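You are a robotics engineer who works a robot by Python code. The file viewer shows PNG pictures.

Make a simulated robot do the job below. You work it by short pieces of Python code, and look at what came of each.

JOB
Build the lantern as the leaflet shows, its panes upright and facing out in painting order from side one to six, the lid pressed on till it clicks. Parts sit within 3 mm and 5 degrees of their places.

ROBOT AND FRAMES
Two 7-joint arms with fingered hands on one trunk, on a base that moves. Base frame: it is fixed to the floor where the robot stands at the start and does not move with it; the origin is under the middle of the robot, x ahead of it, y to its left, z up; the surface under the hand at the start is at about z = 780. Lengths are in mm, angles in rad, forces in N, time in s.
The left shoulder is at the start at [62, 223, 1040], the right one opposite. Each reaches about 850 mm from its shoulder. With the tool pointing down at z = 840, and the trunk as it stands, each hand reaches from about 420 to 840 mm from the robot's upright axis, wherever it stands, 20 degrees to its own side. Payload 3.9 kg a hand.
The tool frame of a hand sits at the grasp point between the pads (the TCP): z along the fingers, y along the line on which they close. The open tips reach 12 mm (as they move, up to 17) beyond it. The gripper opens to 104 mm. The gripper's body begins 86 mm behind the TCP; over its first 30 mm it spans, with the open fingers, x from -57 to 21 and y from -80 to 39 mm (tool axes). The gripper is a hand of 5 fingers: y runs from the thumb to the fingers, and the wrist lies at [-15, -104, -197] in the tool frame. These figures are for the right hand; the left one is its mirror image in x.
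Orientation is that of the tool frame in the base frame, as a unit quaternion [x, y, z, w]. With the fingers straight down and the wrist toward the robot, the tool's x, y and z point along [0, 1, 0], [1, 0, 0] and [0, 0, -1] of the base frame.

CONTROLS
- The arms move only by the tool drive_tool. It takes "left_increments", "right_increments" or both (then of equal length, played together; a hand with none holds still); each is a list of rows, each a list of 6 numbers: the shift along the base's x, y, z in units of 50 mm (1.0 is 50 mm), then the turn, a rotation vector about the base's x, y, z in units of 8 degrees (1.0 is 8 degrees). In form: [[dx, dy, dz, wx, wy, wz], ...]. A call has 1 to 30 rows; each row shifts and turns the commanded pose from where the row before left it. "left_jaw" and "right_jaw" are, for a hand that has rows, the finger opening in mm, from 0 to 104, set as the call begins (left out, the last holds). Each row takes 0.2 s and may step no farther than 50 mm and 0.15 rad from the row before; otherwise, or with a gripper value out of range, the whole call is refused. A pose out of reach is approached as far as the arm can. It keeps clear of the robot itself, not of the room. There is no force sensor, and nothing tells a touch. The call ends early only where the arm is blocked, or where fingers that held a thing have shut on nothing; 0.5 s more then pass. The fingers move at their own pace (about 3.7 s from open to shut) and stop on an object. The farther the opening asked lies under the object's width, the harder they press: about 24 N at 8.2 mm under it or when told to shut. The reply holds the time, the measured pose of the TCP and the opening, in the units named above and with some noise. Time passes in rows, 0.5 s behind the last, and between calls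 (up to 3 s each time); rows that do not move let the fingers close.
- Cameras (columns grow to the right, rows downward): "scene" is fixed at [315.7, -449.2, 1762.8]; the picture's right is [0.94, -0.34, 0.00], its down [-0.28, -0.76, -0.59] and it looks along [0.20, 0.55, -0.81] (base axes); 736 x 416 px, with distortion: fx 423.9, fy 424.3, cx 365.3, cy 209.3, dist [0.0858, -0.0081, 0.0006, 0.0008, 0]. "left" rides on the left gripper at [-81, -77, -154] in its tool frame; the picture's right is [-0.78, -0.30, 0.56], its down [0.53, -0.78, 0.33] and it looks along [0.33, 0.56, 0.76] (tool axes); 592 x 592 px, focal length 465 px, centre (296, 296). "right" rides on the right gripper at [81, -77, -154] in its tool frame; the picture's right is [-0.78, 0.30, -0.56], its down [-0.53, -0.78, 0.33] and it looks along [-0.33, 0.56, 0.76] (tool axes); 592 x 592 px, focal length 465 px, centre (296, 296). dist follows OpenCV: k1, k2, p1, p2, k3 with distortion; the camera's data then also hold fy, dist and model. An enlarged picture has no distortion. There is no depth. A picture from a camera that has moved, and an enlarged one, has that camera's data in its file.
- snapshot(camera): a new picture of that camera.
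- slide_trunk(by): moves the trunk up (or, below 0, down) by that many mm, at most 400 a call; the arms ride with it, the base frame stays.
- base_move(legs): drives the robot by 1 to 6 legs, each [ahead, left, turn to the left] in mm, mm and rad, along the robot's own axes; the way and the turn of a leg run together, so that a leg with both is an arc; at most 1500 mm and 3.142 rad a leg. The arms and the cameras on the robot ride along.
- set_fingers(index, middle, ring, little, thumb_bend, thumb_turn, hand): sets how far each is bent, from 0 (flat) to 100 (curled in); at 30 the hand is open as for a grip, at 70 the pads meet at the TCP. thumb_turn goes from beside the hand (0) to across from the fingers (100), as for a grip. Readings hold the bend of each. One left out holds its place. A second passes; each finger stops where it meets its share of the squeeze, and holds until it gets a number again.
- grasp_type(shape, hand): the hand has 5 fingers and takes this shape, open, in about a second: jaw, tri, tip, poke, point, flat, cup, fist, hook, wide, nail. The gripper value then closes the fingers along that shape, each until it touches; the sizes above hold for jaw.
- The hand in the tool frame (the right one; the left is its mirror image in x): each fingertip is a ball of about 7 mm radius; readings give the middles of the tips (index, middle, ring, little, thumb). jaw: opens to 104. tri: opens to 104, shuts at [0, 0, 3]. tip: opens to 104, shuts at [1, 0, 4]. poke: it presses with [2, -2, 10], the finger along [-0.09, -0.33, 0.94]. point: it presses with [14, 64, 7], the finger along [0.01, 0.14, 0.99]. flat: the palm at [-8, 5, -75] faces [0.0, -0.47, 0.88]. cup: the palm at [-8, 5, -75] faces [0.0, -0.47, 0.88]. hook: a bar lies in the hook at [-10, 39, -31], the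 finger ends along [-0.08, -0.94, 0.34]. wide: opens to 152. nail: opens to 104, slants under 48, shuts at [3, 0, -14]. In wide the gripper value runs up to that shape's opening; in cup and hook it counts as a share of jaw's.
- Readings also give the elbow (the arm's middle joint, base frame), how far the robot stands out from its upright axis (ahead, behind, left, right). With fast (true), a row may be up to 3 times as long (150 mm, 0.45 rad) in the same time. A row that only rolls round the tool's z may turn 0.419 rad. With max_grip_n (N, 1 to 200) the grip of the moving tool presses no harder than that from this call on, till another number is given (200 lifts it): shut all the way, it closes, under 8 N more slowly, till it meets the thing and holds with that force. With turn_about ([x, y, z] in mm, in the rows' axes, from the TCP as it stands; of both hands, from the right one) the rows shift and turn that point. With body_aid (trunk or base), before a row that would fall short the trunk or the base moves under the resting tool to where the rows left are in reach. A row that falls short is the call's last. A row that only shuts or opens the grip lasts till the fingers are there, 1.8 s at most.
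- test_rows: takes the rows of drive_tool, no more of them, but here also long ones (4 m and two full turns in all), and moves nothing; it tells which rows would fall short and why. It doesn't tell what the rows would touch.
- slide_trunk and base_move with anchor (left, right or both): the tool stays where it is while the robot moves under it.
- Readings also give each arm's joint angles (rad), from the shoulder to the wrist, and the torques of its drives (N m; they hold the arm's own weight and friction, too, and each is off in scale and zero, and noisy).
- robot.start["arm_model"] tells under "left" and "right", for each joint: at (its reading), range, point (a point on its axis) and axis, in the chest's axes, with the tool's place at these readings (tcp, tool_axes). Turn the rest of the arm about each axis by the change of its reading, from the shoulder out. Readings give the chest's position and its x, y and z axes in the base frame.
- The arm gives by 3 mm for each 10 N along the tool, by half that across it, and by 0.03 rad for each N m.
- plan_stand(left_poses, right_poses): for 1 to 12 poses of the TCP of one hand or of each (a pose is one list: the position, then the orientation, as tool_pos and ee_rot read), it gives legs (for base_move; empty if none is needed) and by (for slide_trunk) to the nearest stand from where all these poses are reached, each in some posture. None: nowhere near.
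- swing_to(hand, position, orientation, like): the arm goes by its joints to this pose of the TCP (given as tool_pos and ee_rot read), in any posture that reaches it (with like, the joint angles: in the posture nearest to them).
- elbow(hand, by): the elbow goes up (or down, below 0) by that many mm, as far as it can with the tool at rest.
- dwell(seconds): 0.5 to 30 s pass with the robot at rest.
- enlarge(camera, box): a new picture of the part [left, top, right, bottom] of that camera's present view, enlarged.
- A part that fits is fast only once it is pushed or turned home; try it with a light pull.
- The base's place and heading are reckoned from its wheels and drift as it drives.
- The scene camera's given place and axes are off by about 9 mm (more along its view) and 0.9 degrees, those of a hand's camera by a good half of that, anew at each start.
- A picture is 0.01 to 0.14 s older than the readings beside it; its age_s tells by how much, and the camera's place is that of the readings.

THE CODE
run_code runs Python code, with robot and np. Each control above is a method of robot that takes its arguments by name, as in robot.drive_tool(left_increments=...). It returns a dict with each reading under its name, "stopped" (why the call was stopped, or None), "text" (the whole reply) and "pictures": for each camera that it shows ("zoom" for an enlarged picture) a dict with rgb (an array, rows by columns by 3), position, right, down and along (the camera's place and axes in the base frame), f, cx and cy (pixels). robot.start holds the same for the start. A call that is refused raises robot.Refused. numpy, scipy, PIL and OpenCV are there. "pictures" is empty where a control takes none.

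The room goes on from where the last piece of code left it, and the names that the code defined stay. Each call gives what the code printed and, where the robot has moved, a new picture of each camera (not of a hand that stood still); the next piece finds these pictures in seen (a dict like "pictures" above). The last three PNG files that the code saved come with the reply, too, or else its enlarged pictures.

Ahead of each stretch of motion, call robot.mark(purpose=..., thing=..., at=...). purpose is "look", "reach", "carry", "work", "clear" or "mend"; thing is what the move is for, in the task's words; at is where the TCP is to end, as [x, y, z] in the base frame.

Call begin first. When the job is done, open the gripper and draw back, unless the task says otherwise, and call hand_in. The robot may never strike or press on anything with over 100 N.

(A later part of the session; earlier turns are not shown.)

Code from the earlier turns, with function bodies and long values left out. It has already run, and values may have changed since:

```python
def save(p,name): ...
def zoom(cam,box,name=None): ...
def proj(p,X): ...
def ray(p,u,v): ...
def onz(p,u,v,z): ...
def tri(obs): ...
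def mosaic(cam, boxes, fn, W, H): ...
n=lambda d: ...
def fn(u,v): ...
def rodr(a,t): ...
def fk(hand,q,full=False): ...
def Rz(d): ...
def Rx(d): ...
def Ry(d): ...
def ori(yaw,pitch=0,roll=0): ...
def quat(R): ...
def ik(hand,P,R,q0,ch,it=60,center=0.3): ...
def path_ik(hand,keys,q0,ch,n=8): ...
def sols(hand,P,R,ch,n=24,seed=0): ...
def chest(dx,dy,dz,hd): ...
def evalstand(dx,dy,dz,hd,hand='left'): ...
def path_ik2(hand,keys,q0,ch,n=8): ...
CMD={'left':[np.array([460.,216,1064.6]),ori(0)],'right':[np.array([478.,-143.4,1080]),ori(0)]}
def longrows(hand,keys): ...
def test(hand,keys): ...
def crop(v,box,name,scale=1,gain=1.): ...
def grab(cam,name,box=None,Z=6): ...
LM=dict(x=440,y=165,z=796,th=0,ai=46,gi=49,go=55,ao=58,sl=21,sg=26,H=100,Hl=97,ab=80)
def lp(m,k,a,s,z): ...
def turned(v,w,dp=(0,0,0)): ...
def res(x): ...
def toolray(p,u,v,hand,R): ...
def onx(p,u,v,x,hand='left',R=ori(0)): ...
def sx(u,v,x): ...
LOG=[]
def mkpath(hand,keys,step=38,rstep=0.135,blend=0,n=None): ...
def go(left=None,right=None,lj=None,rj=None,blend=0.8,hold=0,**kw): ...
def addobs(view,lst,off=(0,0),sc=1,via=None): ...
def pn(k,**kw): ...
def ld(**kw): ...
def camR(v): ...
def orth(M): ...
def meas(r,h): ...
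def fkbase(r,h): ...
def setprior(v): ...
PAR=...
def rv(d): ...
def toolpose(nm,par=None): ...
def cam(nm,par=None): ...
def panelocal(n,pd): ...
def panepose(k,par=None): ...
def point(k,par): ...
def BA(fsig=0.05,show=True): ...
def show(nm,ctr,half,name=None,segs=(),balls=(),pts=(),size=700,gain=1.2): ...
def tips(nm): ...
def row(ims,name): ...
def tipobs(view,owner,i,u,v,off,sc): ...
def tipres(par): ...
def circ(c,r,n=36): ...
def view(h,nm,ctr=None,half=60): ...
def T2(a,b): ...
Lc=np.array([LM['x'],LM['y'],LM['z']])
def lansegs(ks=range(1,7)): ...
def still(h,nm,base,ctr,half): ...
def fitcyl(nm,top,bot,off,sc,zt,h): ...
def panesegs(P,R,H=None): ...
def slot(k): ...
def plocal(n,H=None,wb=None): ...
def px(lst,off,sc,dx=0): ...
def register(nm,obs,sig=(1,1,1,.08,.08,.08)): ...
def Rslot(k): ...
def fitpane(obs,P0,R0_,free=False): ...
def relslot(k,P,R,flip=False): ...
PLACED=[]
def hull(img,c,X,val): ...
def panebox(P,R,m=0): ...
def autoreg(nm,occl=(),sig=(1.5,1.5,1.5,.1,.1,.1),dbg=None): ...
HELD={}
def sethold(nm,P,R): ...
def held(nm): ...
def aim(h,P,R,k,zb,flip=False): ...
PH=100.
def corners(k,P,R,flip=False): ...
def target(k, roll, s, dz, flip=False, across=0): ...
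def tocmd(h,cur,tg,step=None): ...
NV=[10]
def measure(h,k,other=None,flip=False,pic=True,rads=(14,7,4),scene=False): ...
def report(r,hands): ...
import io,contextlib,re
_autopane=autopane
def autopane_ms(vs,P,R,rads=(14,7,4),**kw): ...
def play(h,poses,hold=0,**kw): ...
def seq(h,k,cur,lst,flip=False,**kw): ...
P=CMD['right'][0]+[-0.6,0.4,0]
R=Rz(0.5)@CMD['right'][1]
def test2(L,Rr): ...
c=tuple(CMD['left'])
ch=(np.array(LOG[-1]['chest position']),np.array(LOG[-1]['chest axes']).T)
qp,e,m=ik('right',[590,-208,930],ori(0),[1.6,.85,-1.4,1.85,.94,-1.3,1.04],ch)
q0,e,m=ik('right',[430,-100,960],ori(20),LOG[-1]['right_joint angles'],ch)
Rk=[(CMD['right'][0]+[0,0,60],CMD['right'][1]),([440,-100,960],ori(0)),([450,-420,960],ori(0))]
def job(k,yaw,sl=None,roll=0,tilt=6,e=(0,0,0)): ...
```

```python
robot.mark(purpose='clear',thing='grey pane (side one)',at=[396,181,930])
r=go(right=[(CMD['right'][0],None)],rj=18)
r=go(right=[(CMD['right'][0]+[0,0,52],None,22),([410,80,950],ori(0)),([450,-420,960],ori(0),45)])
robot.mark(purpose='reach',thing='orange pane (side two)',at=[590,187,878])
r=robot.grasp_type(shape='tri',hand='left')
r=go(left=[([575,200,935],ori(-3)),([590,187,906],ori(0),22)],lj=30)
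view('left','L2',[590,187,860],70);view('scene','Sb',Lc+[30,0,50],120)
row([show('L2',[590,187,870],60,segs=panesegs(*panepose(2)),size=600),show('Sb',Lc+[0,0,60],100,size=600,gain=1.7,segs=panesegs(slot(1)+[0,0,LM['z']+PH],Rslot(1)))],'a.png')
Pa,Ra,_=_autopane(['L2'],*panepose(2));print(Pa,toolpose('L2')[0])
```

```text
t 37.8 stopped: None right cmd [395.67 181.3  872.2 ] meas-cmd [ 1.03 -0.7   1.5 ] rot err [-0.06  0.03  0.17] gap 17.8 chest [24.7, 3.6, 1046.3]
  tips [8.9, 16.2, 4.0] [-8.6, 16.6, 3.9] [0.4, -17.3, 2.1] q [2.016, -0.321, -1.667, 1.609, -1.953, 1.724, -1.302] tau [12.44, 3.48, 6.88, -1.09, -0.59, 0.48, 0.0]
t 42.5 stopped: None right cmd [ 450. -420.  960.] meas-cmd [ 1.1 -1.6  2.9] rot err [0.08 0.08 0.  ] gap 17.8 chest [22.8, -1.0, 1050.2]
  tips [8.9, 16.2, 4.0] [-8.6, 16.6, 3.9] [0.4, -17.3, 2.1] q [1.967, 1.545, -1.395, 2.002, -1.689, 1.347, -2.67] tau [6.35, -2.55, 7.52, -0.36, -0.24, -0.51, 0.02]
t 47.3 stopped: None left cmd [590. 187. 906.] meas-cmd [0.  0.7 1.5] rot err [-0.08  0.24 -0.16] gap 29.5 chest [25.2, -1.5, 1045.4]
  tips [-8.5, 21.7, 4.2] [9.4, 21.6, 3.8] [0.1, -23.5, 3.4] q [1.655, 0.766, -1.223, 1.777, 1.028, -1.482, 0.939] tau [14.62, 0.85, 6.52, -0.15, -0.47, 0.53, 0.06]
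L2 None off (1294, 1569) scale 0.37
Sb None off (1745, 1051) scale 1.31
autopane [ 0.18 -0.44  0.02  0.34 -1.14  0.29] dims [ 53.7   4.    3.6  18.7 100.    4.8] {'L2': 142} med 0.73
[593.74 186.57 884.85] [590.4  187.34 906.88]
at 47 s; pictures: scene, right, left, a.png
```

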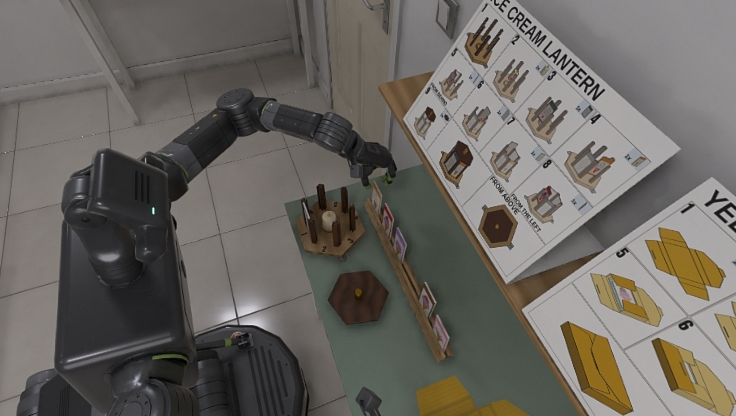

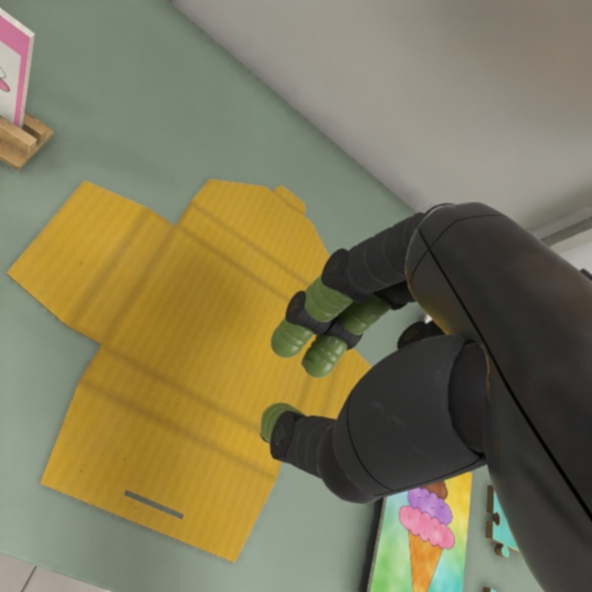

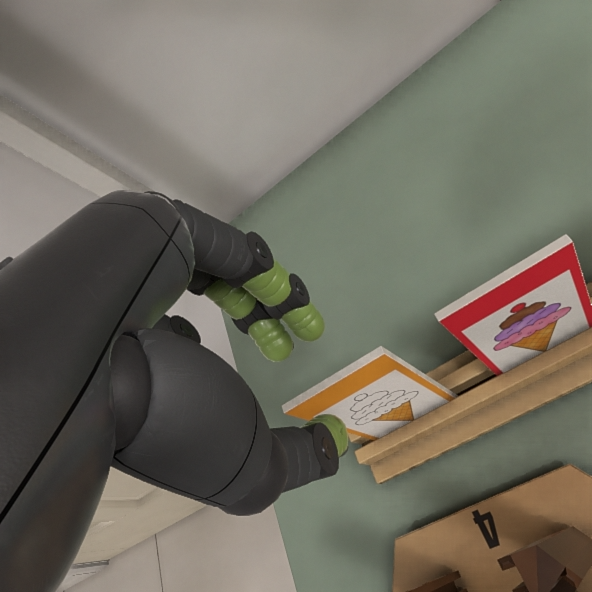

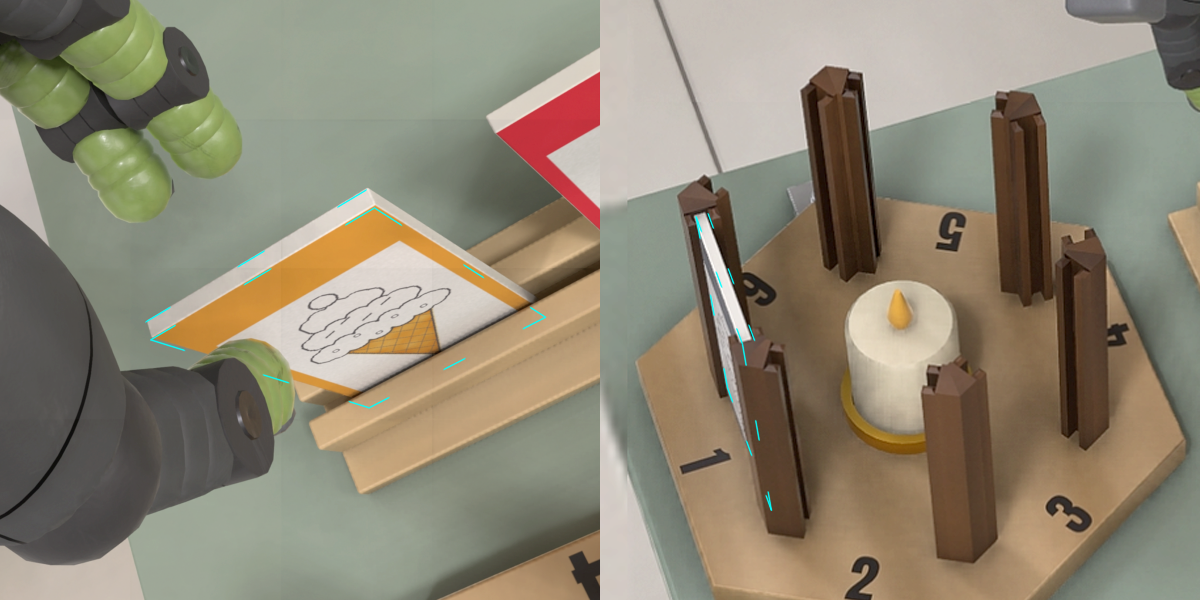

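```python
def tool_for(h,tg):
    p,r=HELD[h];Rt=tg[1]@r.T;return tg[0]-Rt@p,Rt
def nominal_hold(h,P,R): HELD[h]=(CMD[h][1].T@(np.array(P)-CMD[h][0]-[0,0,1]),CMD[h][1].T@R)
r=go(left=[([589.8,186.8,877.5],None,18)])
r=go(left=[(CMD['left'][0],None)],lj=0,max_grip_n=14,hold=1)
nominal_hold('left',[589.8,186.8,884.8],np.eye(3))
Ph,Rh=tool_for('left',target(2,6,1.5,11))
robot.mark(purpose='carry',thing='orange pane (side two)',at=(slot(2)+[0,0,886]).tolist())
r=go(left=[([590,186.8,915],None,15),([558,182,1008],ori(4)),(Ph+[15,8,10],Rz(-5)@Rh),(Ph,Rh,15)])
Pa,Ra=measure('left',2,scene=True)
```

```text
t 48.2 stopped: None left cmd [589.8 186.8 877.5] meas-cmd [-0.4  2.   1.6] rot err [-0.08  0.24 -0.08] gap 29.5 chest [25.0, -0.8, 1046.4]
  tips [-8.5, 21.7, 4.2] [9.4, 21.6, 3.8] [0.1, -23.5, 3.4] q [1.611, 0.784, -1.264, 1.798, 0.988, -1.426, 0.969] tau [14.66, -0.01, 6.36, 0.41, -0.62, 0.51, 0.12]
t 49.9 stopped: None left cmd [589.8 186.8 877.5] meas-cmd [-0.5  1.5  1.7] rot err [-0.08  0.24 -0.16] gap 1.1 chest [24.9, -0.9, 1046.4]
  tips [-9.0, 4.9, 4.2] [9.9, 4.7, 3.7] [-0.1, -8.7, 1.6] q [1.611, 0.784, -1.262, 1.798, 0.988, -1.426, 0.969] tau [14.67, 1.27, 6.56, 0.56, -0.54, 0.42, 0.1]
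t 53.5 stopped: None left cmd [431.06 123.63 999.62] meas-cmd [ 1.24 -0.33  2.38] rot err [0.45 0.04 0.25] gap 0.2 chest [23.6, -0.9, 1047.3]
  tips [-9.4, 3.6, 4.2] [8.1, 4.1, 2.8] [-1.4, -8.9, 1.5] q [2.445, 0.365, -1.834, 1.866, 1.82, -1.962, 2.337] tau [12.58, 0.88, 4.56, -3.41, -0.26, -0.65, 0.07]
V16 autoreg [-0.63  0.46  0.52  0.04  0.08 -0.03  0.21] n 141 med 0.24300469067535602 tool [ 431.34  124.14 1001.62]
 if not slipped:
  corners (across, along, above post top): L [ 0.99 28.67 16.  ] R [  1.2  -24.71  10.12] rot [ 6.28 -0.32  0.2 ] top [   0.55   -8.97 1007.88]
autopane [ 0.15 -1.96  0.37 -0.04  4.    0.81] dims [ 53.7   4.    3.6  18.7 100.    4.8] {'V16': 129, 'Sb': 129} med 0.49
  corners (across, along, above post top): L [-5.9  27.41 16.43] R [ -4.94 -25.97  10.58] rot [6.22 2.43 1.16] top [  -1.08  -10.07 1008.25]
V16 None off (1532, 1732) scale 0.42
Sb None off (1832, 1210) scale 2.72
at 53 s; pictures: scene, left, a.png
```

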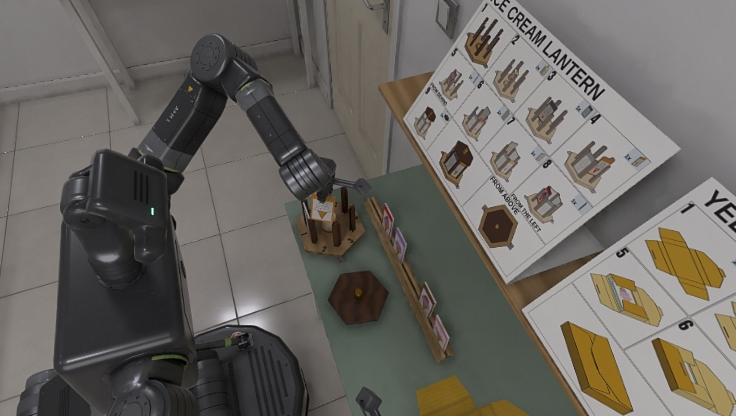

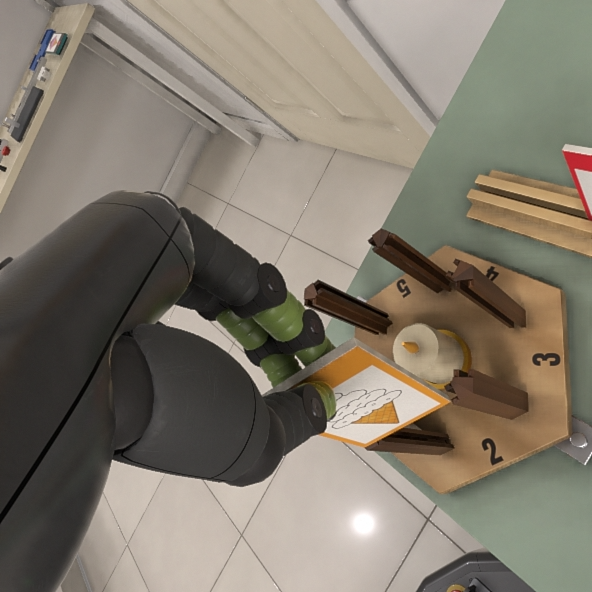

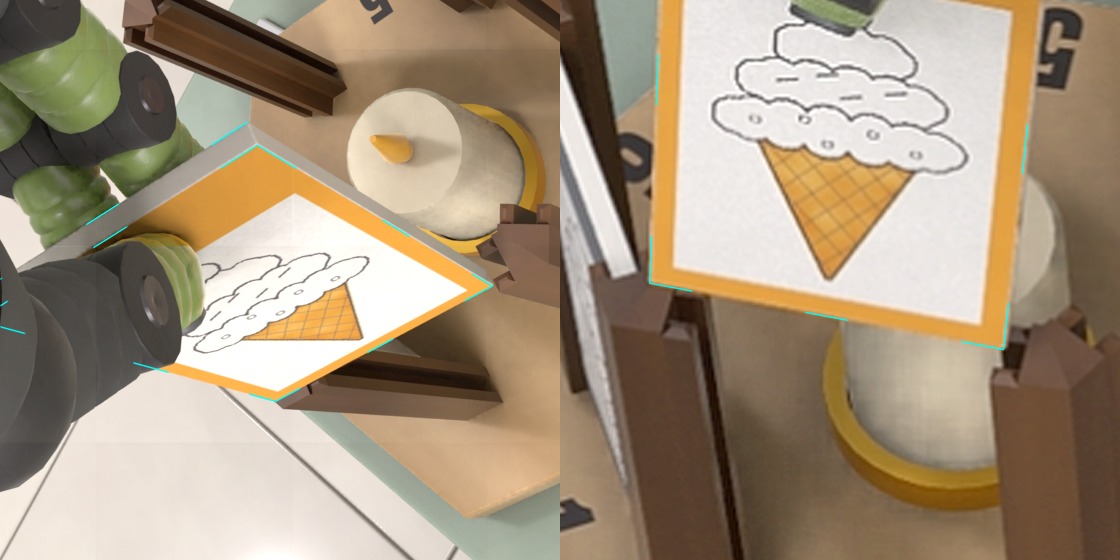

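```python
r=go(left=[tocmd('left',(Pa,Ra),target(2,6,1.5,3.8),4)],hold=1)
Pa,Ra=measure('left',2,scene=True)
```

```text
t 54.7 stopped: None left cmd [430.87 125.43 990.09] meas-cmd [ 1.03 -1.03  1.31] rot err [-0.06 -0.01 -0.13] gap 0.2 chest [23.6, -0.9, 1047.3]
  tips [-9.4, 3.6, 4.2] [8.1, 4.1, 2.8] [-1.4, -8.9, 1.5] q [2.539, 0.326, -1.967, 1.908, 1.845, -1.84, 2.327] tau [12.11, 0.28, 3.81, -4.14, -0.39, -0.53, 0.11]
V17 autoreg [-0.35  0.74 -0.16  0.05  0.06  0.    0.23] n 136 med 0.252764467957842 tool [431.31 126.15 990.66]
 if not slipped:
  corners (across, along, above post top): L [-0.12 27.85  5.04] R [ -0.39 -25.57  -0.38] rot [ 5.79  0.38 -0.27] top [  0.38  -8.95 997.24]
autopane [ 0.    0.12 -0.15  0.03  0.08  0.03] dims [ 53.7   4.    3.6  18.7 100.    4.8] {'V17': 132, 'Sb': 154} med 0.51
  corners (across, along, above post top): L [-0.18 27.95  4.91] R [ -0.42 -25.47  -0.54] rot [ 5.82  0.46 -0.23] top [  0.48  -8.9  997.09]
V17 None off (1490, 1736) scale 0.41
Sb None off (1832, 1210) scale 2.72
at 55 s; pictures: scene, left, a.png
```

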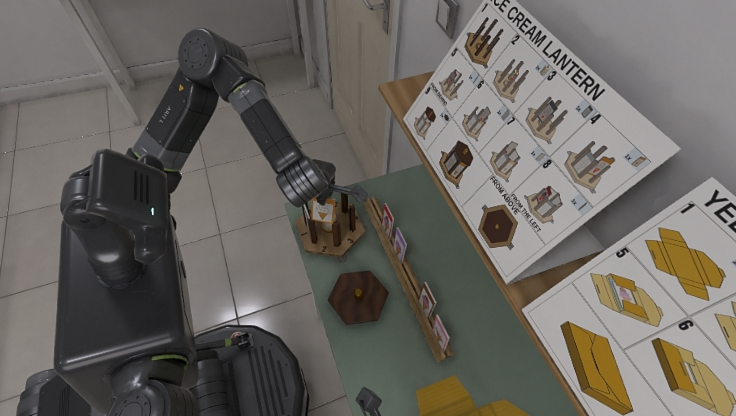

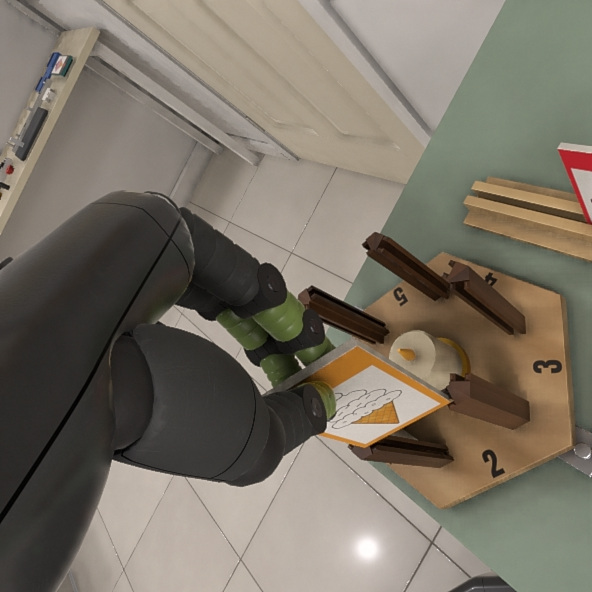

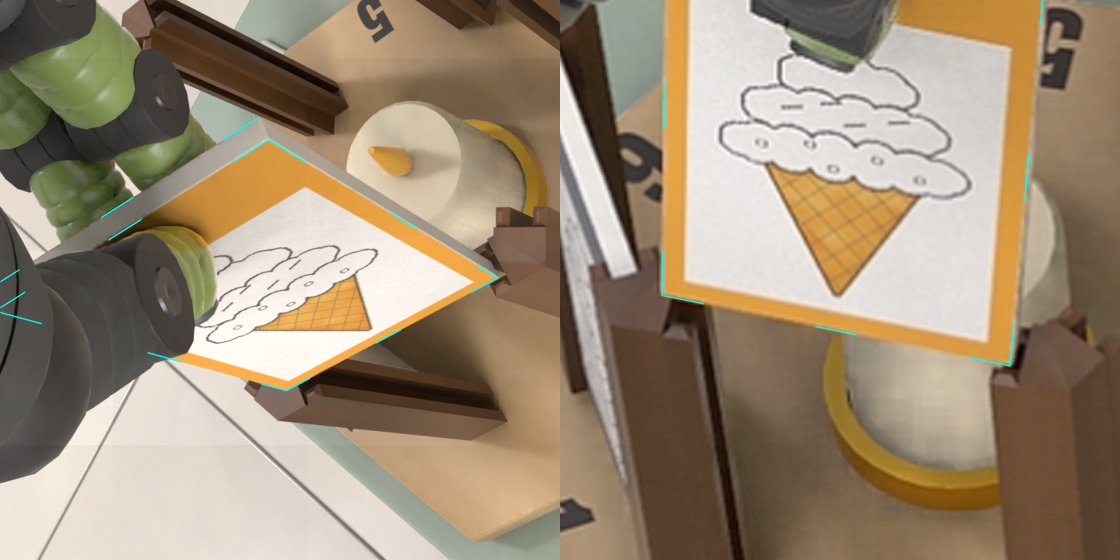

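```python
r=seq('left',2,(Pa,Ra),[(6,0.6,0.9),(6,-0.8,0),(5.3,-0.8,-2.5),(4,-0.6,-5.5)])
Pa,Ra=measure('left',2,scene=True)
```

```text
t 56.1 stopped: None left cmd [429.7  125.61 982.64] meas-cmd [-0.3  -0.61  1.26] rot err [-0.    0.13 -0.04] gap 0.8 chest [22.7, -2.4, 1047.1]
  tips [-9.4, 3.6, 4.2] [10.0, 3.8, 3.2] [-1.4, -8.9, 1.5] q [2.581, 0.309, -2.023, 1.944, 1.855, -1.768, 2.363] tau [12.07, 0.13, 3.69, -3.76, -0.29, -0.57, 0.1]
V18 autoreg [-0.73  0.21  0.36  0.04  0.08 -0.01  0.24] n 138 med 0.2551324871509776 tool [429.23 125.53 983.86]
 if not slipped:
  corners (across, along, above post top): L [-1.15 26.8  -2.9 ] R [ -1.15 -26.76  -6.78] rot [ 4.15  0.01 -0.01] top [ -1.14  -7.22 990.33]
autopane [-0.33 -0.05  0.04  0.55 -0.74  1.62] dims [ 53.7   4.    3.6  18.7 100.    4.8] {'V18': 131, 'Sb': 154} med 0.54
  corners (across, along, above post top): L [-0.84 28.   -2.52] R [  0.67 -25.49  -6.91] rot [ 4.7  -0.79  1.58] top [ -1.34  -6.96 990.36]
V18 None off (1450, 1724) scale 0.41
Sb None off (1832, 1210) scale 2.72
at 56 s; pictures: scene, left, a.png
```

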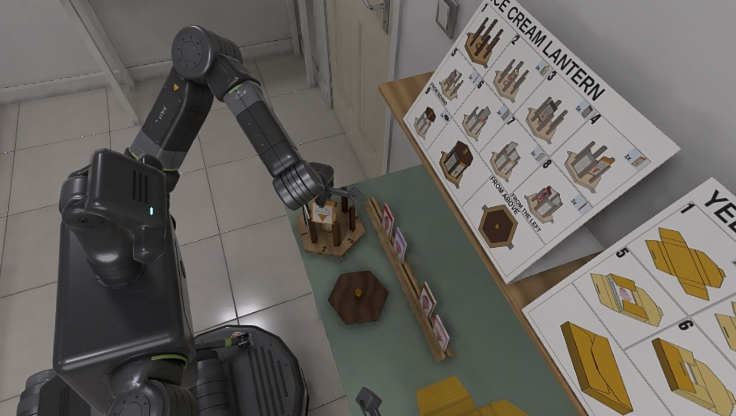

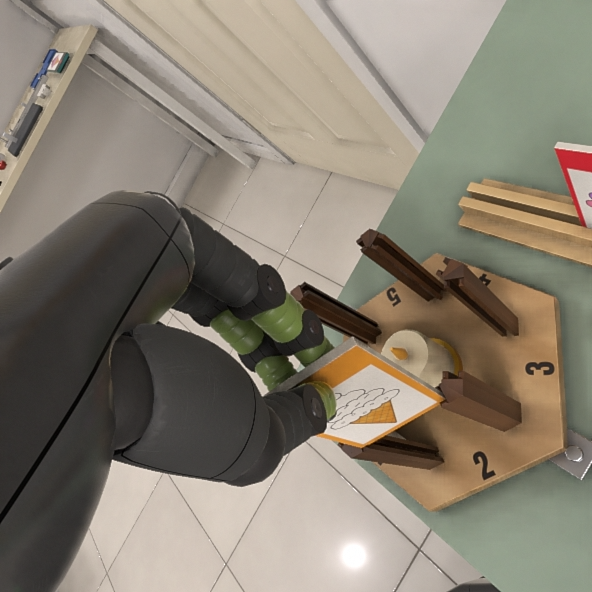

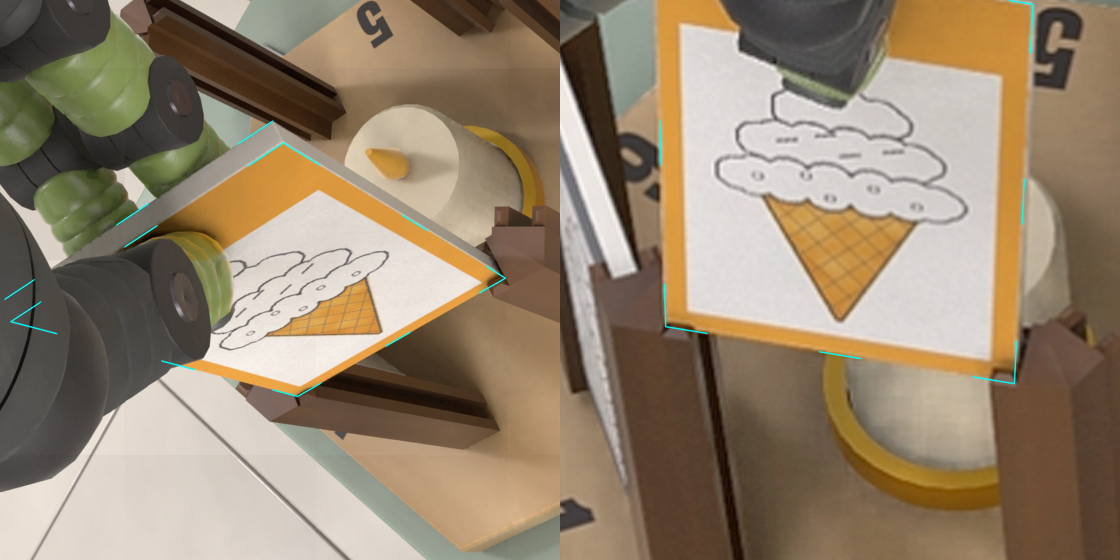

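```python
def closeup(k,nm,scene=True,name='a.png'):
    A=lp(LM,k,56,-27,102);Bp=lp(LM,k,56,27,102)
    with contextlib.redirect_stdout(io.StringIO()):
        row([show(n,X,12,size=440,gain=g) for n,g in[(nm,1.5)]+([('Sb',2)] if scene else []) for X in(A,Bp)],name)
closeup(2,'V18')
corners(2,*_autopane(['V18'],Pa,Ra)[:2])
```

```text
autopane [ 0.07 -0.57  0.82  0.   -0.1  -0.12] dims [ 53.7   4.    3.6  18.7 100.    4.8] {'V18': 131} med 0.65
  corners (across, along, above post top): L [-1.07 27.67 -1.7 ] R [  0.34 -25.83  -6.09] rot [ 4.71 -0.88  1.46] top [ -1.8   -7.3  991.18]
at 56 s; pictures: a.png
```

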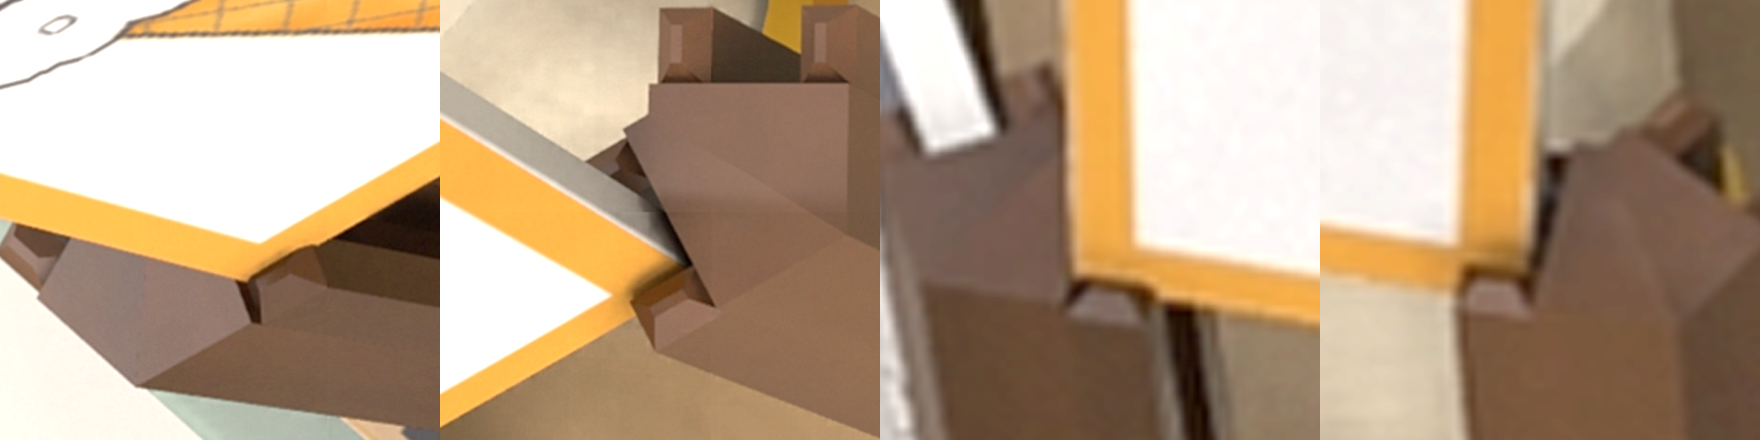

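```python
r=seq('left',2,(Pa,Ra),[(4.2,0.4,-4.5),(3.4,0.2,-6),(2.4,0.2,-9)])
Pa,Ra=measure('left',2,scene=True,pic=False);closeup(2,'V%d'%NV[0])
```

```text
t 57.0 stopped: None left cmd [428.07 127.98 978.55] meas-cmd [-0.17  0.52  2.55] rot err [ 0.25 -0.05 -0.15] gap 0.0 chest [22.6, -2.3, 1047.1]
  tips [-9.4, 3.6, 4.2] [8.5, 3.7, 3.0] [-1.4, -8.9, 1.5] q [2.585, 0.344, -2.018, 2.002, 1.819, -1.731, 2.388] tau [12.01, 0.71, 3.82, -3.95, -0.51, -0.43, 0.11]
V19 autoreg [-0.36 -0.04 -0.11  0.05  0.09 -0.01  0.23] n 130 med 0.25024188526968894 tool [427.69 128.06 979.45]
 if not slipped:
  corners (across, along, above post top): L [ 0.6  26.81 -8.25] R [  0.55 -26.85 -10.41] rot [ 2.31 -0.26 -0.06] top [  0.13  -4.04 986.02]
autopane [ 0.43 -0.1  -0.21  0.55  0.33 -0.29] dims [ 53.7   4.    3.6  18.7 100.    4.8] {'V19': 124, 'Sb': 153} med 0.56
  corners (across, along, above post top): L [ 0.3  27.34 -8.16] R [ -0.03 -26.29 -10.84] rot [ 2.86  0.08 -0.34] top [  0.26  -4.46 985.81]
at 57 s; pictures: scene, left, a.png
```

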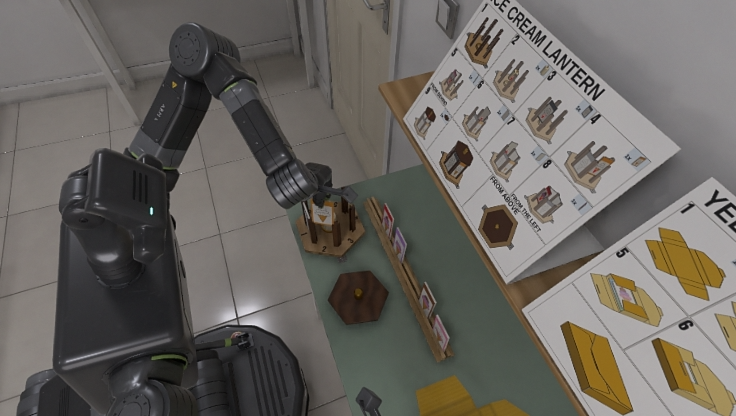

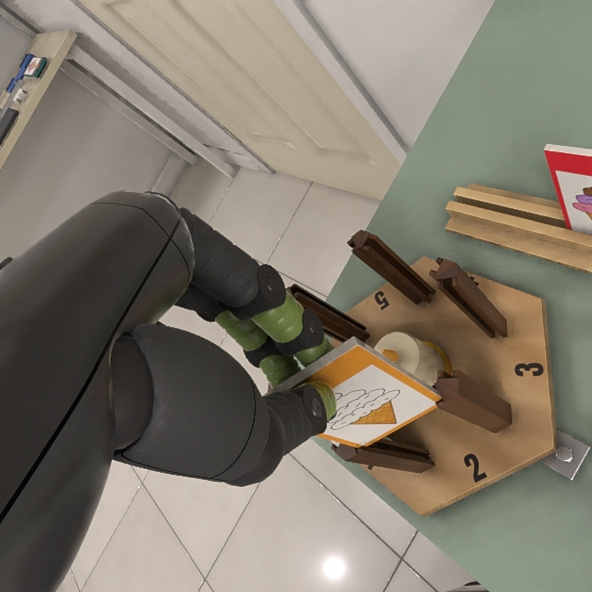

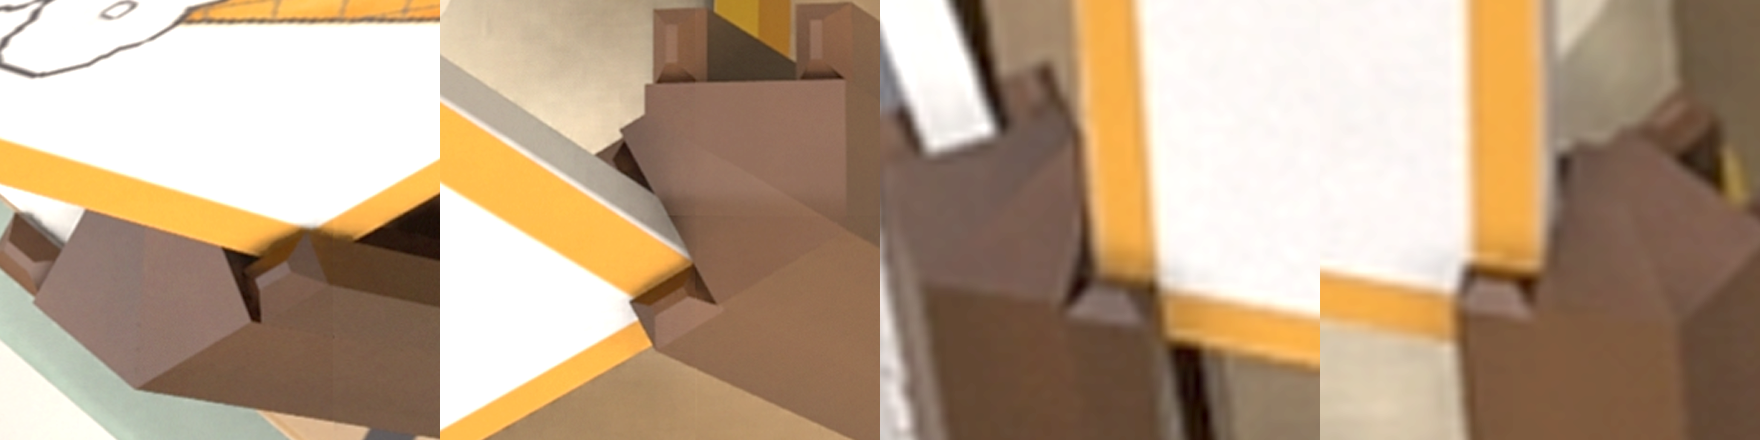

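```python
def seated(h,k,flip=False):
    NV[0]+=1;nm='V%d'%NV[0];view(h,nm,[Lc+[0,0,50]],90);view('scene','Sb',Lc+[0,0,60],100)
    autoreg(nm,[panebox(*held(nm),2)]);corners(k,*held(nm),flip)
    sg=panesegs(slot(k)+[0,0,LM['z']+PH],Rslot(k)@Rz(180*flip));c=slot(k)+[0,0,LM['z']+70]
    row([show(nm,c,55,segs=sg,size=600),show('Sb',c-[0,0,15],70,segs=sg,size=600,gain=1.7)],'a.png')
DOWN=[(0,0.1,-d) for d in(30,45,60,75,88,96,100.5,102.6)]
r=seq('left',2,(Pa,Ra),[(1.3,0.3,-13),(0.3,0.2,-20)]+DOWN)
seated('left',2)
```

```text
t 59.2 stopped: None left cmd [424.29 129.85 885.54] meas-cmd [ 0.11 -0.25  1.26] rot err [ 0.03 -0.07  0.07] gap 0.0 chest [23.0, -2.3, 1046.7]
  tips [-9.4, 3.6, 4.2] [8.5, 3.7, 3.0] [-1.4, -8.9, 1.5] q [2.44, 0.305, -2.128, 2.138, 1.644, -1.59, 2.646] tau [11.95, 0.45, 3.51, -2.67, -0.41, -0.55, 0.13]
V20 autoreg [-0.69  0.77  0.47  0.05  0.02 -0.04  0.37] n 98 med 0.15519449149072434 tool [423.94 130.62 886.89]
  corners (across, along, above post top): L [   0.44   27.05 -102.18] R [   0.62  -26.65 -102.08] rot [-0.1   0.05  0.19] top [  0.62   0.38 893.3 ]
V20 None off (1250, 1596) scale 0.38
Sb None off (1781, 1228) scale 1.83
at 59 s; pictures: scene, left, a.png
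```

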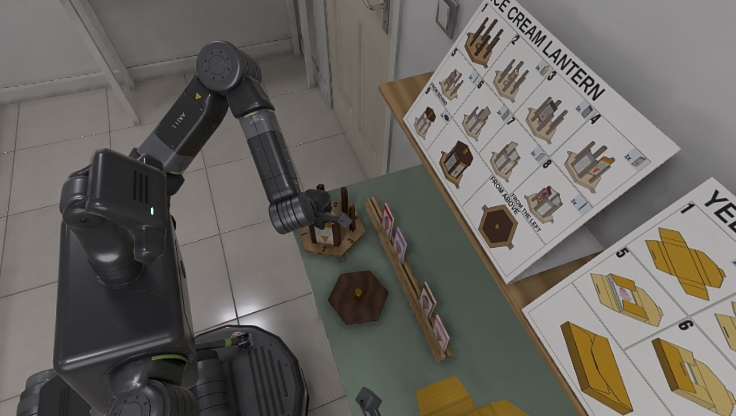

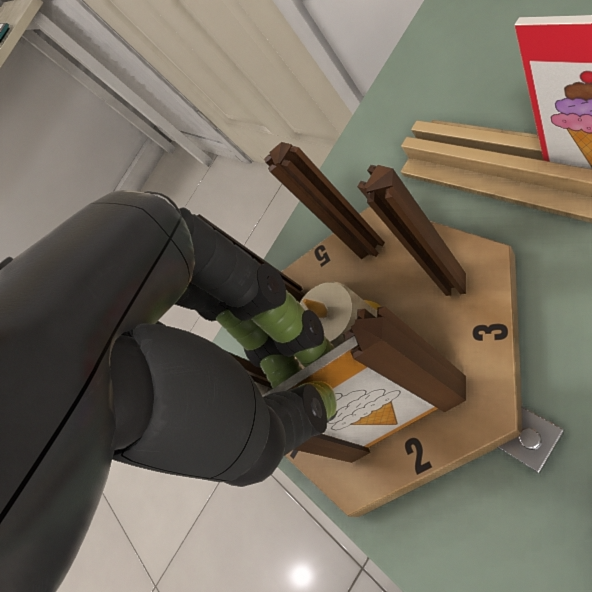

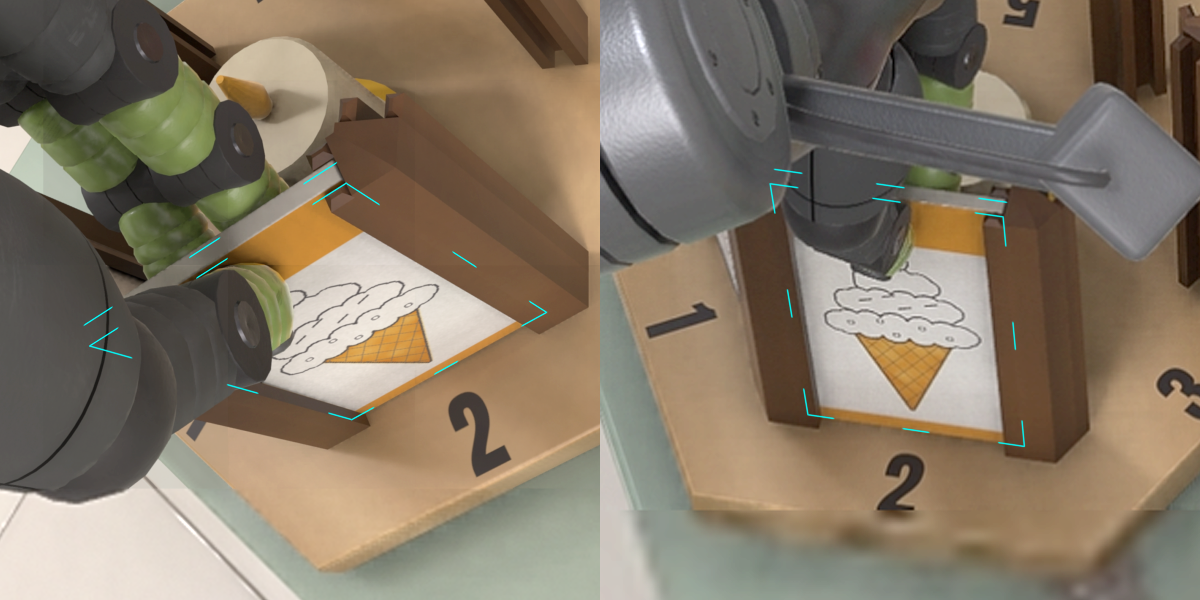

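```python
PLACED[:]=[1,2]
P=CMD['left'][0];Rg=ori(0,0,-4)
k1=[(P+[0,0,42],None,22),([470,40,945],ori(42)),([578,-190,935],ori(2,0,-4)),([590.3,-208,905],Rg,22),([590.3,-208,877.5],Rg,16)]
S_=slot(3)
k2=[([590.3,-208,915],Rg),([540,-170,975],ori(15,0,-4)),([478,30,1010],ori(92,0,0)),(S_+[8,4,1000],ori(120,0,2)),(S_+[0,0,970],ori(120,0,-4)),(S_+[0,0,885],ori(120,0,-4))]
t=test('left',[(k[0],CMD['left'][1] if k[1] is None else k[1]) for k in k1+k2])['text'];print(t)
if t.startswith('every'):
    robot.mark(purpose='clear',thing='orange pane (side two)',at=(P+[0,0,42]).tolist())
    r=go(left=[(P,None)],lj=22)
    robot.mark(purpose='reach',thing='pink pane (side three)',at=[590,-208,878])
    r=go(left=k1[:-1],lj=30)
    view('left','L2',[590,-208,860],70)
    show('L2',[590,-208,870],60,'a.png',segs=panesegs(*panepose(3)),size=500)
    Pa,Ra,_=_autopane(['L2'],*panepose(3));print(Pa,toolpose('L2')[0])
```

```text
every row is in reach
left fingertips at the last pose, as now bent (base frame): [[486.0, 136.0, 883.0], [471.0, 128.0, 883.0], [457.0, 109.0, 950.0], [446.0, 103.0, 954.0], [485.0, 121.0, 884.0]]
t 60.8 stopped: None left cmd [424.29 129.85 885.54] meas-cmd [ 0.01 -0.15  1.56] rot err [ 0.03 -0.07  0.07] gap 21.9 chest [22.9, -2.3, 1046.7]
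  tips [-8.8, 18.1, 4.5] [9.1, 17.5, 4.4] [-0.7, -18.2, 3.3] q [2.442, 0.305, -2.126, 2.14, 1.644, -1.59, 2.644] tau [12.1, 0.34, 3.62, -2.89, -0.32, -0.63, 0.1]
t 64.2 stopped: None left cmd [ 590.3 -208.   905. ] meas-cmd [1.3 1.1 2.6] rot err [-0.13  0.08  0.08] gap 28.4 chest [24.4, -3.2, 1046.0]
  tips [-9.6, 21.5, 3.0] [8.4, 22.2, 3.9] [-0.1, -22.8, 3.2] q [1.922, -0.312, -1.602, 0.909, 1.154, -1.332, 1.309] tau [16.0, 1.35, 4.07, -1.64, -0.72, 0.37, 0.04]
L2 a.png off (1267, 1591) scale 0.31
autopane [-0.19  0.54 -1.33 -0.39  0.13 -0.77] dims [ 53.7   4.    3.6  18.7 100.    4.8] {'L2': 40} med 0.03
[ 585.6  -207.75  883.49] [ 591.13 -207.44  906.16]
at 64 s; pictures: scene, left, a.png
```

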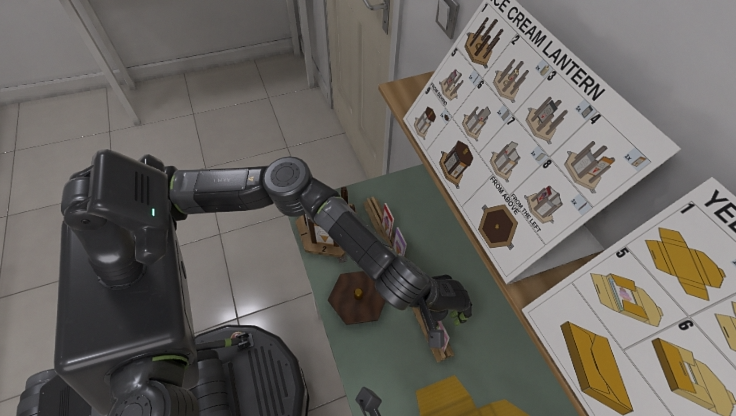

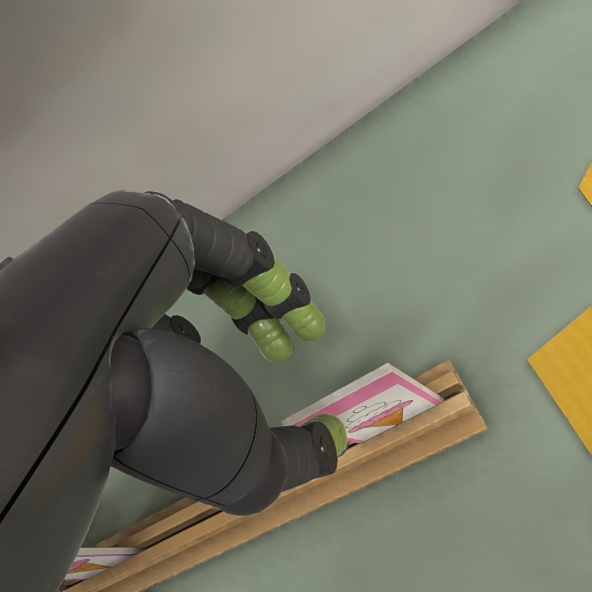

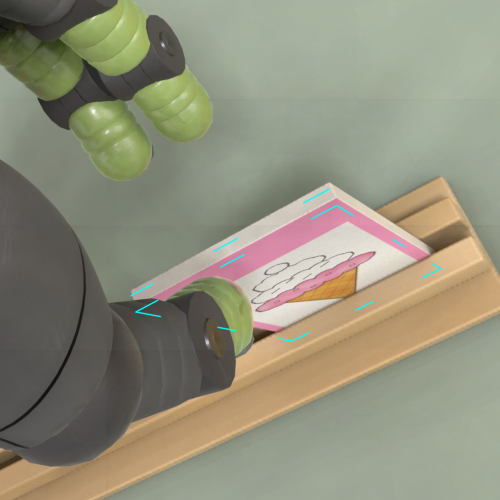

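```python
r=go(left=[([590.5,-208,877],None,18)])
r=go(left=[(CMD['left'][0],None)],lj=0,max_grip_n=14,hold=1)
nominal_hold('left',[589,-208,884.8],Ry(1.5))
Ph,Rh=tool_for('left',target(3,6,1.5,11))
k2=[([590.3,-208,915],Rg,15),([540,-170,975],ori(15,0,-4)),([478,30,1010],ori(92,0,0)),(Ph+[-3,-12,6],Rz(-3)@Rh),(Ph,Rh,15)]
t=test('left',[k[:2] for k in k2]+[tool_for('left',target(3,0,0,-20)),tool_for('left',target(3,0,0,-103))])['text'];print(t,Ph+Rh@[-86,-85,-165],Ph+Rh@[15,-104,-197])
if t.startswith('every'):
    robot.mark(purpose='carry',thing='pink pane (side three)',at=(slot(3)+[0,0,886]).tolist())
    r=go(left=k2)
    Pa,Ra=measure('left',3,scene=True)
```

```text
t 65.2 stopped: None left cmd [ 590.5 -208.   877. ] meas-cmd [-0.4  1.2  1.1] rot err [-0.13  0.08  0.08] gap 28.4 chest [24.6, -3.2, 1046.0]
  tips [-9.6, 21.5, 3.0] [8.4, 22.2, 3.9] [-0.1, -22.8, 3.2] q [1.873, -0.309, -1.628, 0.929, 1.114, -1.306, 1.342] tau [15.96, 0.92, 4.29, -1.49, -0.69, 0.34, 0.05]
t 67.5 stopped: None left cmd [ 590.5 -208.   877. ] meas-cmd [-0.3  0.9  1.3] rot err [-0.13  0.08  0.08] gap 0.0 chest [24.5, -3.3, 1046.0]
  tips [-8.8, 6.2, 4.6] [9.5, 5.9, 3.2] [1.0, -7.4, 3.0] q [1.873, -0.309, -1.628, 0.927, 1.114, -1.306, 1.344] tau [16.35, 1.81, 4.39, -1.19, -0.53, 0.21, 0.02]
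every row is in reach
left fingertips at the last pose, as now bent (base frame): [[484.0, 140.0, 883.0], [467.0, 130.0, 883.0], [457.0, 108.0, 948.0], [449.0, 101.0, 952.0], [482.0, 123.0, 884.0]] [ 610.29  102.48 1158.79] [ 533.93   35.16 1193.79]
t 72.2 stopped: None left cmd [486.21 133.61 999.16] meas-cmd [-0.01 -1.11  0.94] rot err [-0.17  0.16 -0.12] gap 0.0 chest [23.7, -3.3, 1046.3]
  tips [-9.4, 5.2, 6.2] [8.6, 6.8, 4.3] [1.0, -7.4, 3.0] q [2.484, 0.099, -2.276, 1.276, 2.327, -2.004, 2.862] tau [15.55, 2.14, 2.83, -4.35, -0.15, -0.79, 0.04]
V21 autoreg [-0.73 -0.26 -0.11 -0.04  0.08 -0.    0.18] n 143 med 0.23688459217842583 tool [485.74 133.12 999.71]
 if not slipped:
  corners (across, along, above post top): L [-0.26 29.23 14.52] R [ -0.32 -24.15   8.68] rot [ 6.24  0.07 -0.06] top [  -0.18   -8.33 1006.43]
autopane [-0.03  1.31  0.3   1.63  0.44 -4.28] dims [ 53.7   4.    3.6  18.7 100.    4.8] {'V21': 128, 'Sb': 146} med 0.33
  corners (across, along, above post top): L [ 2.23 31.27 15.91] R [ -1.85 -21.77   8.6 ] rot [ 7.86  0.74 -4.32] top [   0.96   -8.96 1006.74]
V21 None off (1492, 1759) scale 0.42
Sb None off (1963, 1173) scale 2.75
at 72 s; pictures: scene, left, a.png
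```

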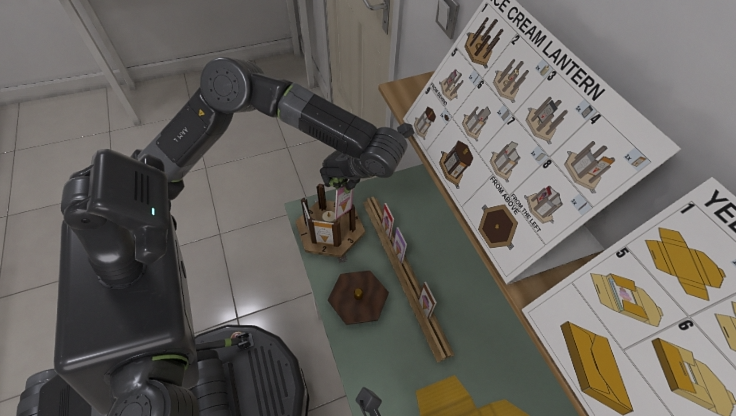

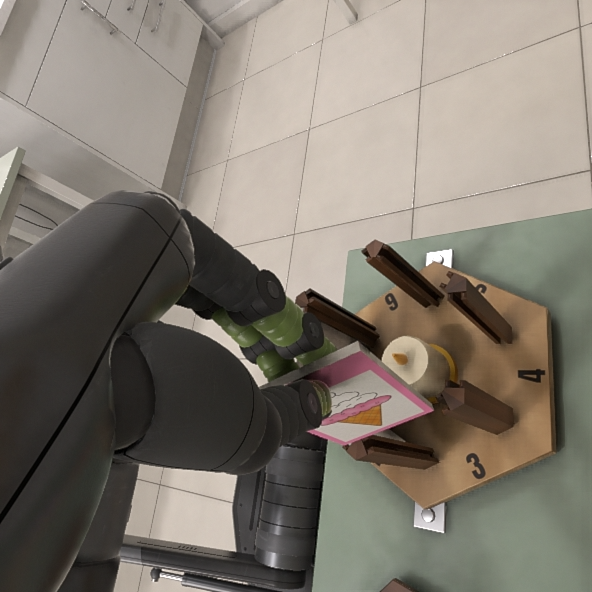

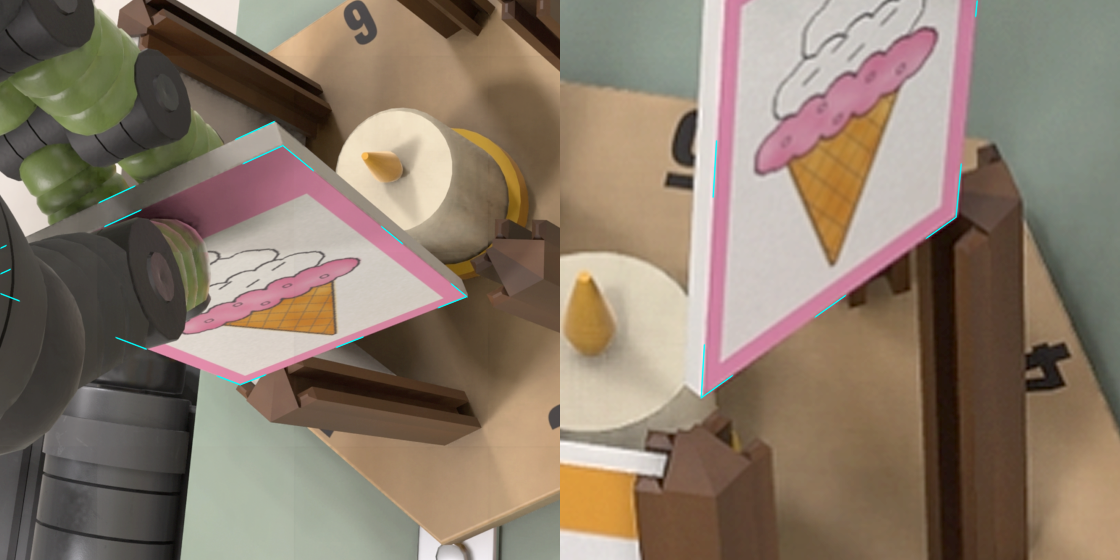

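```python
full=[(6,1.5,4.5),(6,-0.8,0),(4,-0.6,-5.5),(2.4,0,-9),(1.3,0.3,-13),(0.3,0.2,-20)]+DOWN
print(test('left',[tocmd('left',(Pa,Ra),target(3,*a)) for a in full])['text'])
r=LOG[-1];ch=(np.array(r['chest position']),np.array(r['chest axes']).T)
for d,hd in[((0,0,0),0),((0,0,-40),0),((0,0,-80),0),((0,-50,0),0),((40,0,0),0),((-40,0,0),0),((0,0,0),8),((0,-50,0),8),((30,-50,0),10)]:
    c2=(Rz(hd)@ch[0]+d,Rz(hd)@ch[1]);o=[]
    for a in(full[0],full[5],full[-1]):
        q,e,m=ik('left',*tocmd('left',(Pa,Ra),target(3,*a)),r['left_joint angles'],c2,it=80,center=0.1);o.append(round(m,3))
    print(d,hd,o,q)
```

```text
every row is in reach
left fingertips at the last pose, as now bent (base frame): [[485.0, 138.0, 882.0], [469.0, 130.0, 882.0], [458.0, 105.0, 948.0], [448.0, 97.0, 952.0], [484.0, 122.0, 883.0]]
(0, 0, 0) 0 [np.float64(0.053), np.float64(0.007), np.float64(-0.076)] [ 2.42 -0.02 -2.48  1.46  2.36 -1.65  3.08]
(0, 0, -40) 0 [np.float64(-0.03), np.float64(0.056), np.float64(-0.04)] [ 2.48 -0.   -2.45  1.43  2.38 -1.73  3.04]
(0, 0, -80) 0 [np.float64(-0.116), np.float64(0.003), np.float64(0.0)] [ 2.54  0.01 -2.43  1.39  2.4  -1.82  3.  ]
(0, -50, 0) 0 [np.float64(0.066), np.float64(0.025), np.float64(-0.068)] [ 2.43  0.12 -2.48  1.55  2.26 -1.65  3.07]
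(40, 0, 0) 0 [np.float64(0.047), np.float64(-0.036), np.float64(-0.103)] [ 2.53 -0.05 -2.53  1.63  2.47 -1.54  3.11]
(-40, 0, 0) 0 [np.float64(-0.03), np.float64(0.077), np.float64(-0.022)] [ 2.3   0.   -2.41  1.25  2.25 -1.77  3.02]
(0, 0, 0) 8 [np.float64(-0.002), np.float64(0.074), np.float64(-0.023)] [ 2.34 -0.15 -2.38  1.29  2.32 -1.73  3.03]
(0, -50, 0) 8 [np.float64(0.032), np.float64(0.1), np.float64(-0.004)] [ 2.35 -0.02 -2.39  1.39  2.23 -1.7   3.01]
(30, -50, 0) 10 [np.float64(0.078), np.float64(0.068), np.float64(-0.027)] [ 2.43 -0.06 -2.41  1.49  2.3  -1.63  3.03]
at 72 s; pictures: scene
```

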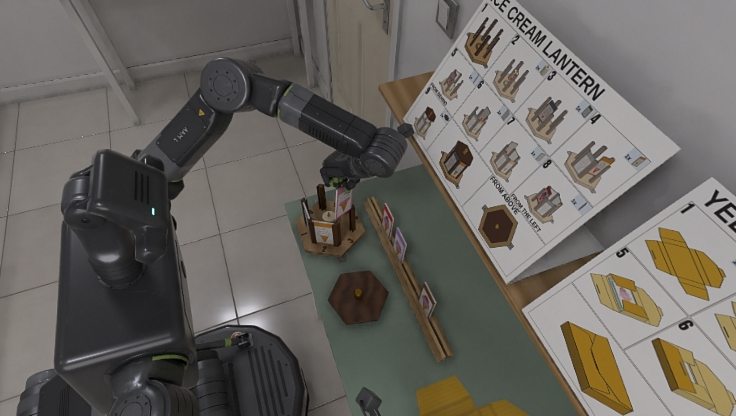

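```python
r=go(left=[tocmd('left',(Pa,Ra),target(3,6,1.5,4.6),4)],hold=1)
Pa,Ra=measure('left',3,scene=True,pic=False);closeup(3,'V%d'%NV[0])
```

```text
t 73.2 stopped: None left cmd [486.81 132.94 991.9 ] meas-cmd [-0.41 -1.44  1.6 ] rot err [ 0.08  0.26 -0.01] gap 0.0 chest [23.8, -3.3, 1046.3]
  tips [-9.9, 4.0, 4.4] [8.6, 6.8, 4.3] [1.0, -7.4, 3.0] q [2.47, 0.08, -2.295, 1.262, 2.351, -2.005, 2.943] tau [14.86, 1.52, 2.38, -4.83, 0.0, -0.82, 0.13]
V22 autoreg [-1.25  0.38  0.48 -0.06  0.15 -0.01  0.17] n 141 med 0.17793681915773935 tool [485.74 132.65 993.29]
 if not slipped:
  corners (across, along, above post top): L [ 0.85 28.72  8.31] R [  0.91 -24.68   2.64] rot [ 6.07 -0.22  0.06] top [   0.51   -8.55 1000.34]
autopane [ 0.13 -0.52  0.18 -2.05 -0.39 -3.35] dims [ 53.7   4.    3.6  18.7 100.    4.8] {'V22': 112, 'Sb': 148} med 0.33
  corners (across, along, above post top): L [ 2.48 25.34  7.24] R [ -0.6  -28.14   3.46] rot [ 4.03 -0.43 -3.31] top [  -0.01   -8.4  1000.53]
at 73 s; pictures: scene, left, a.png
```

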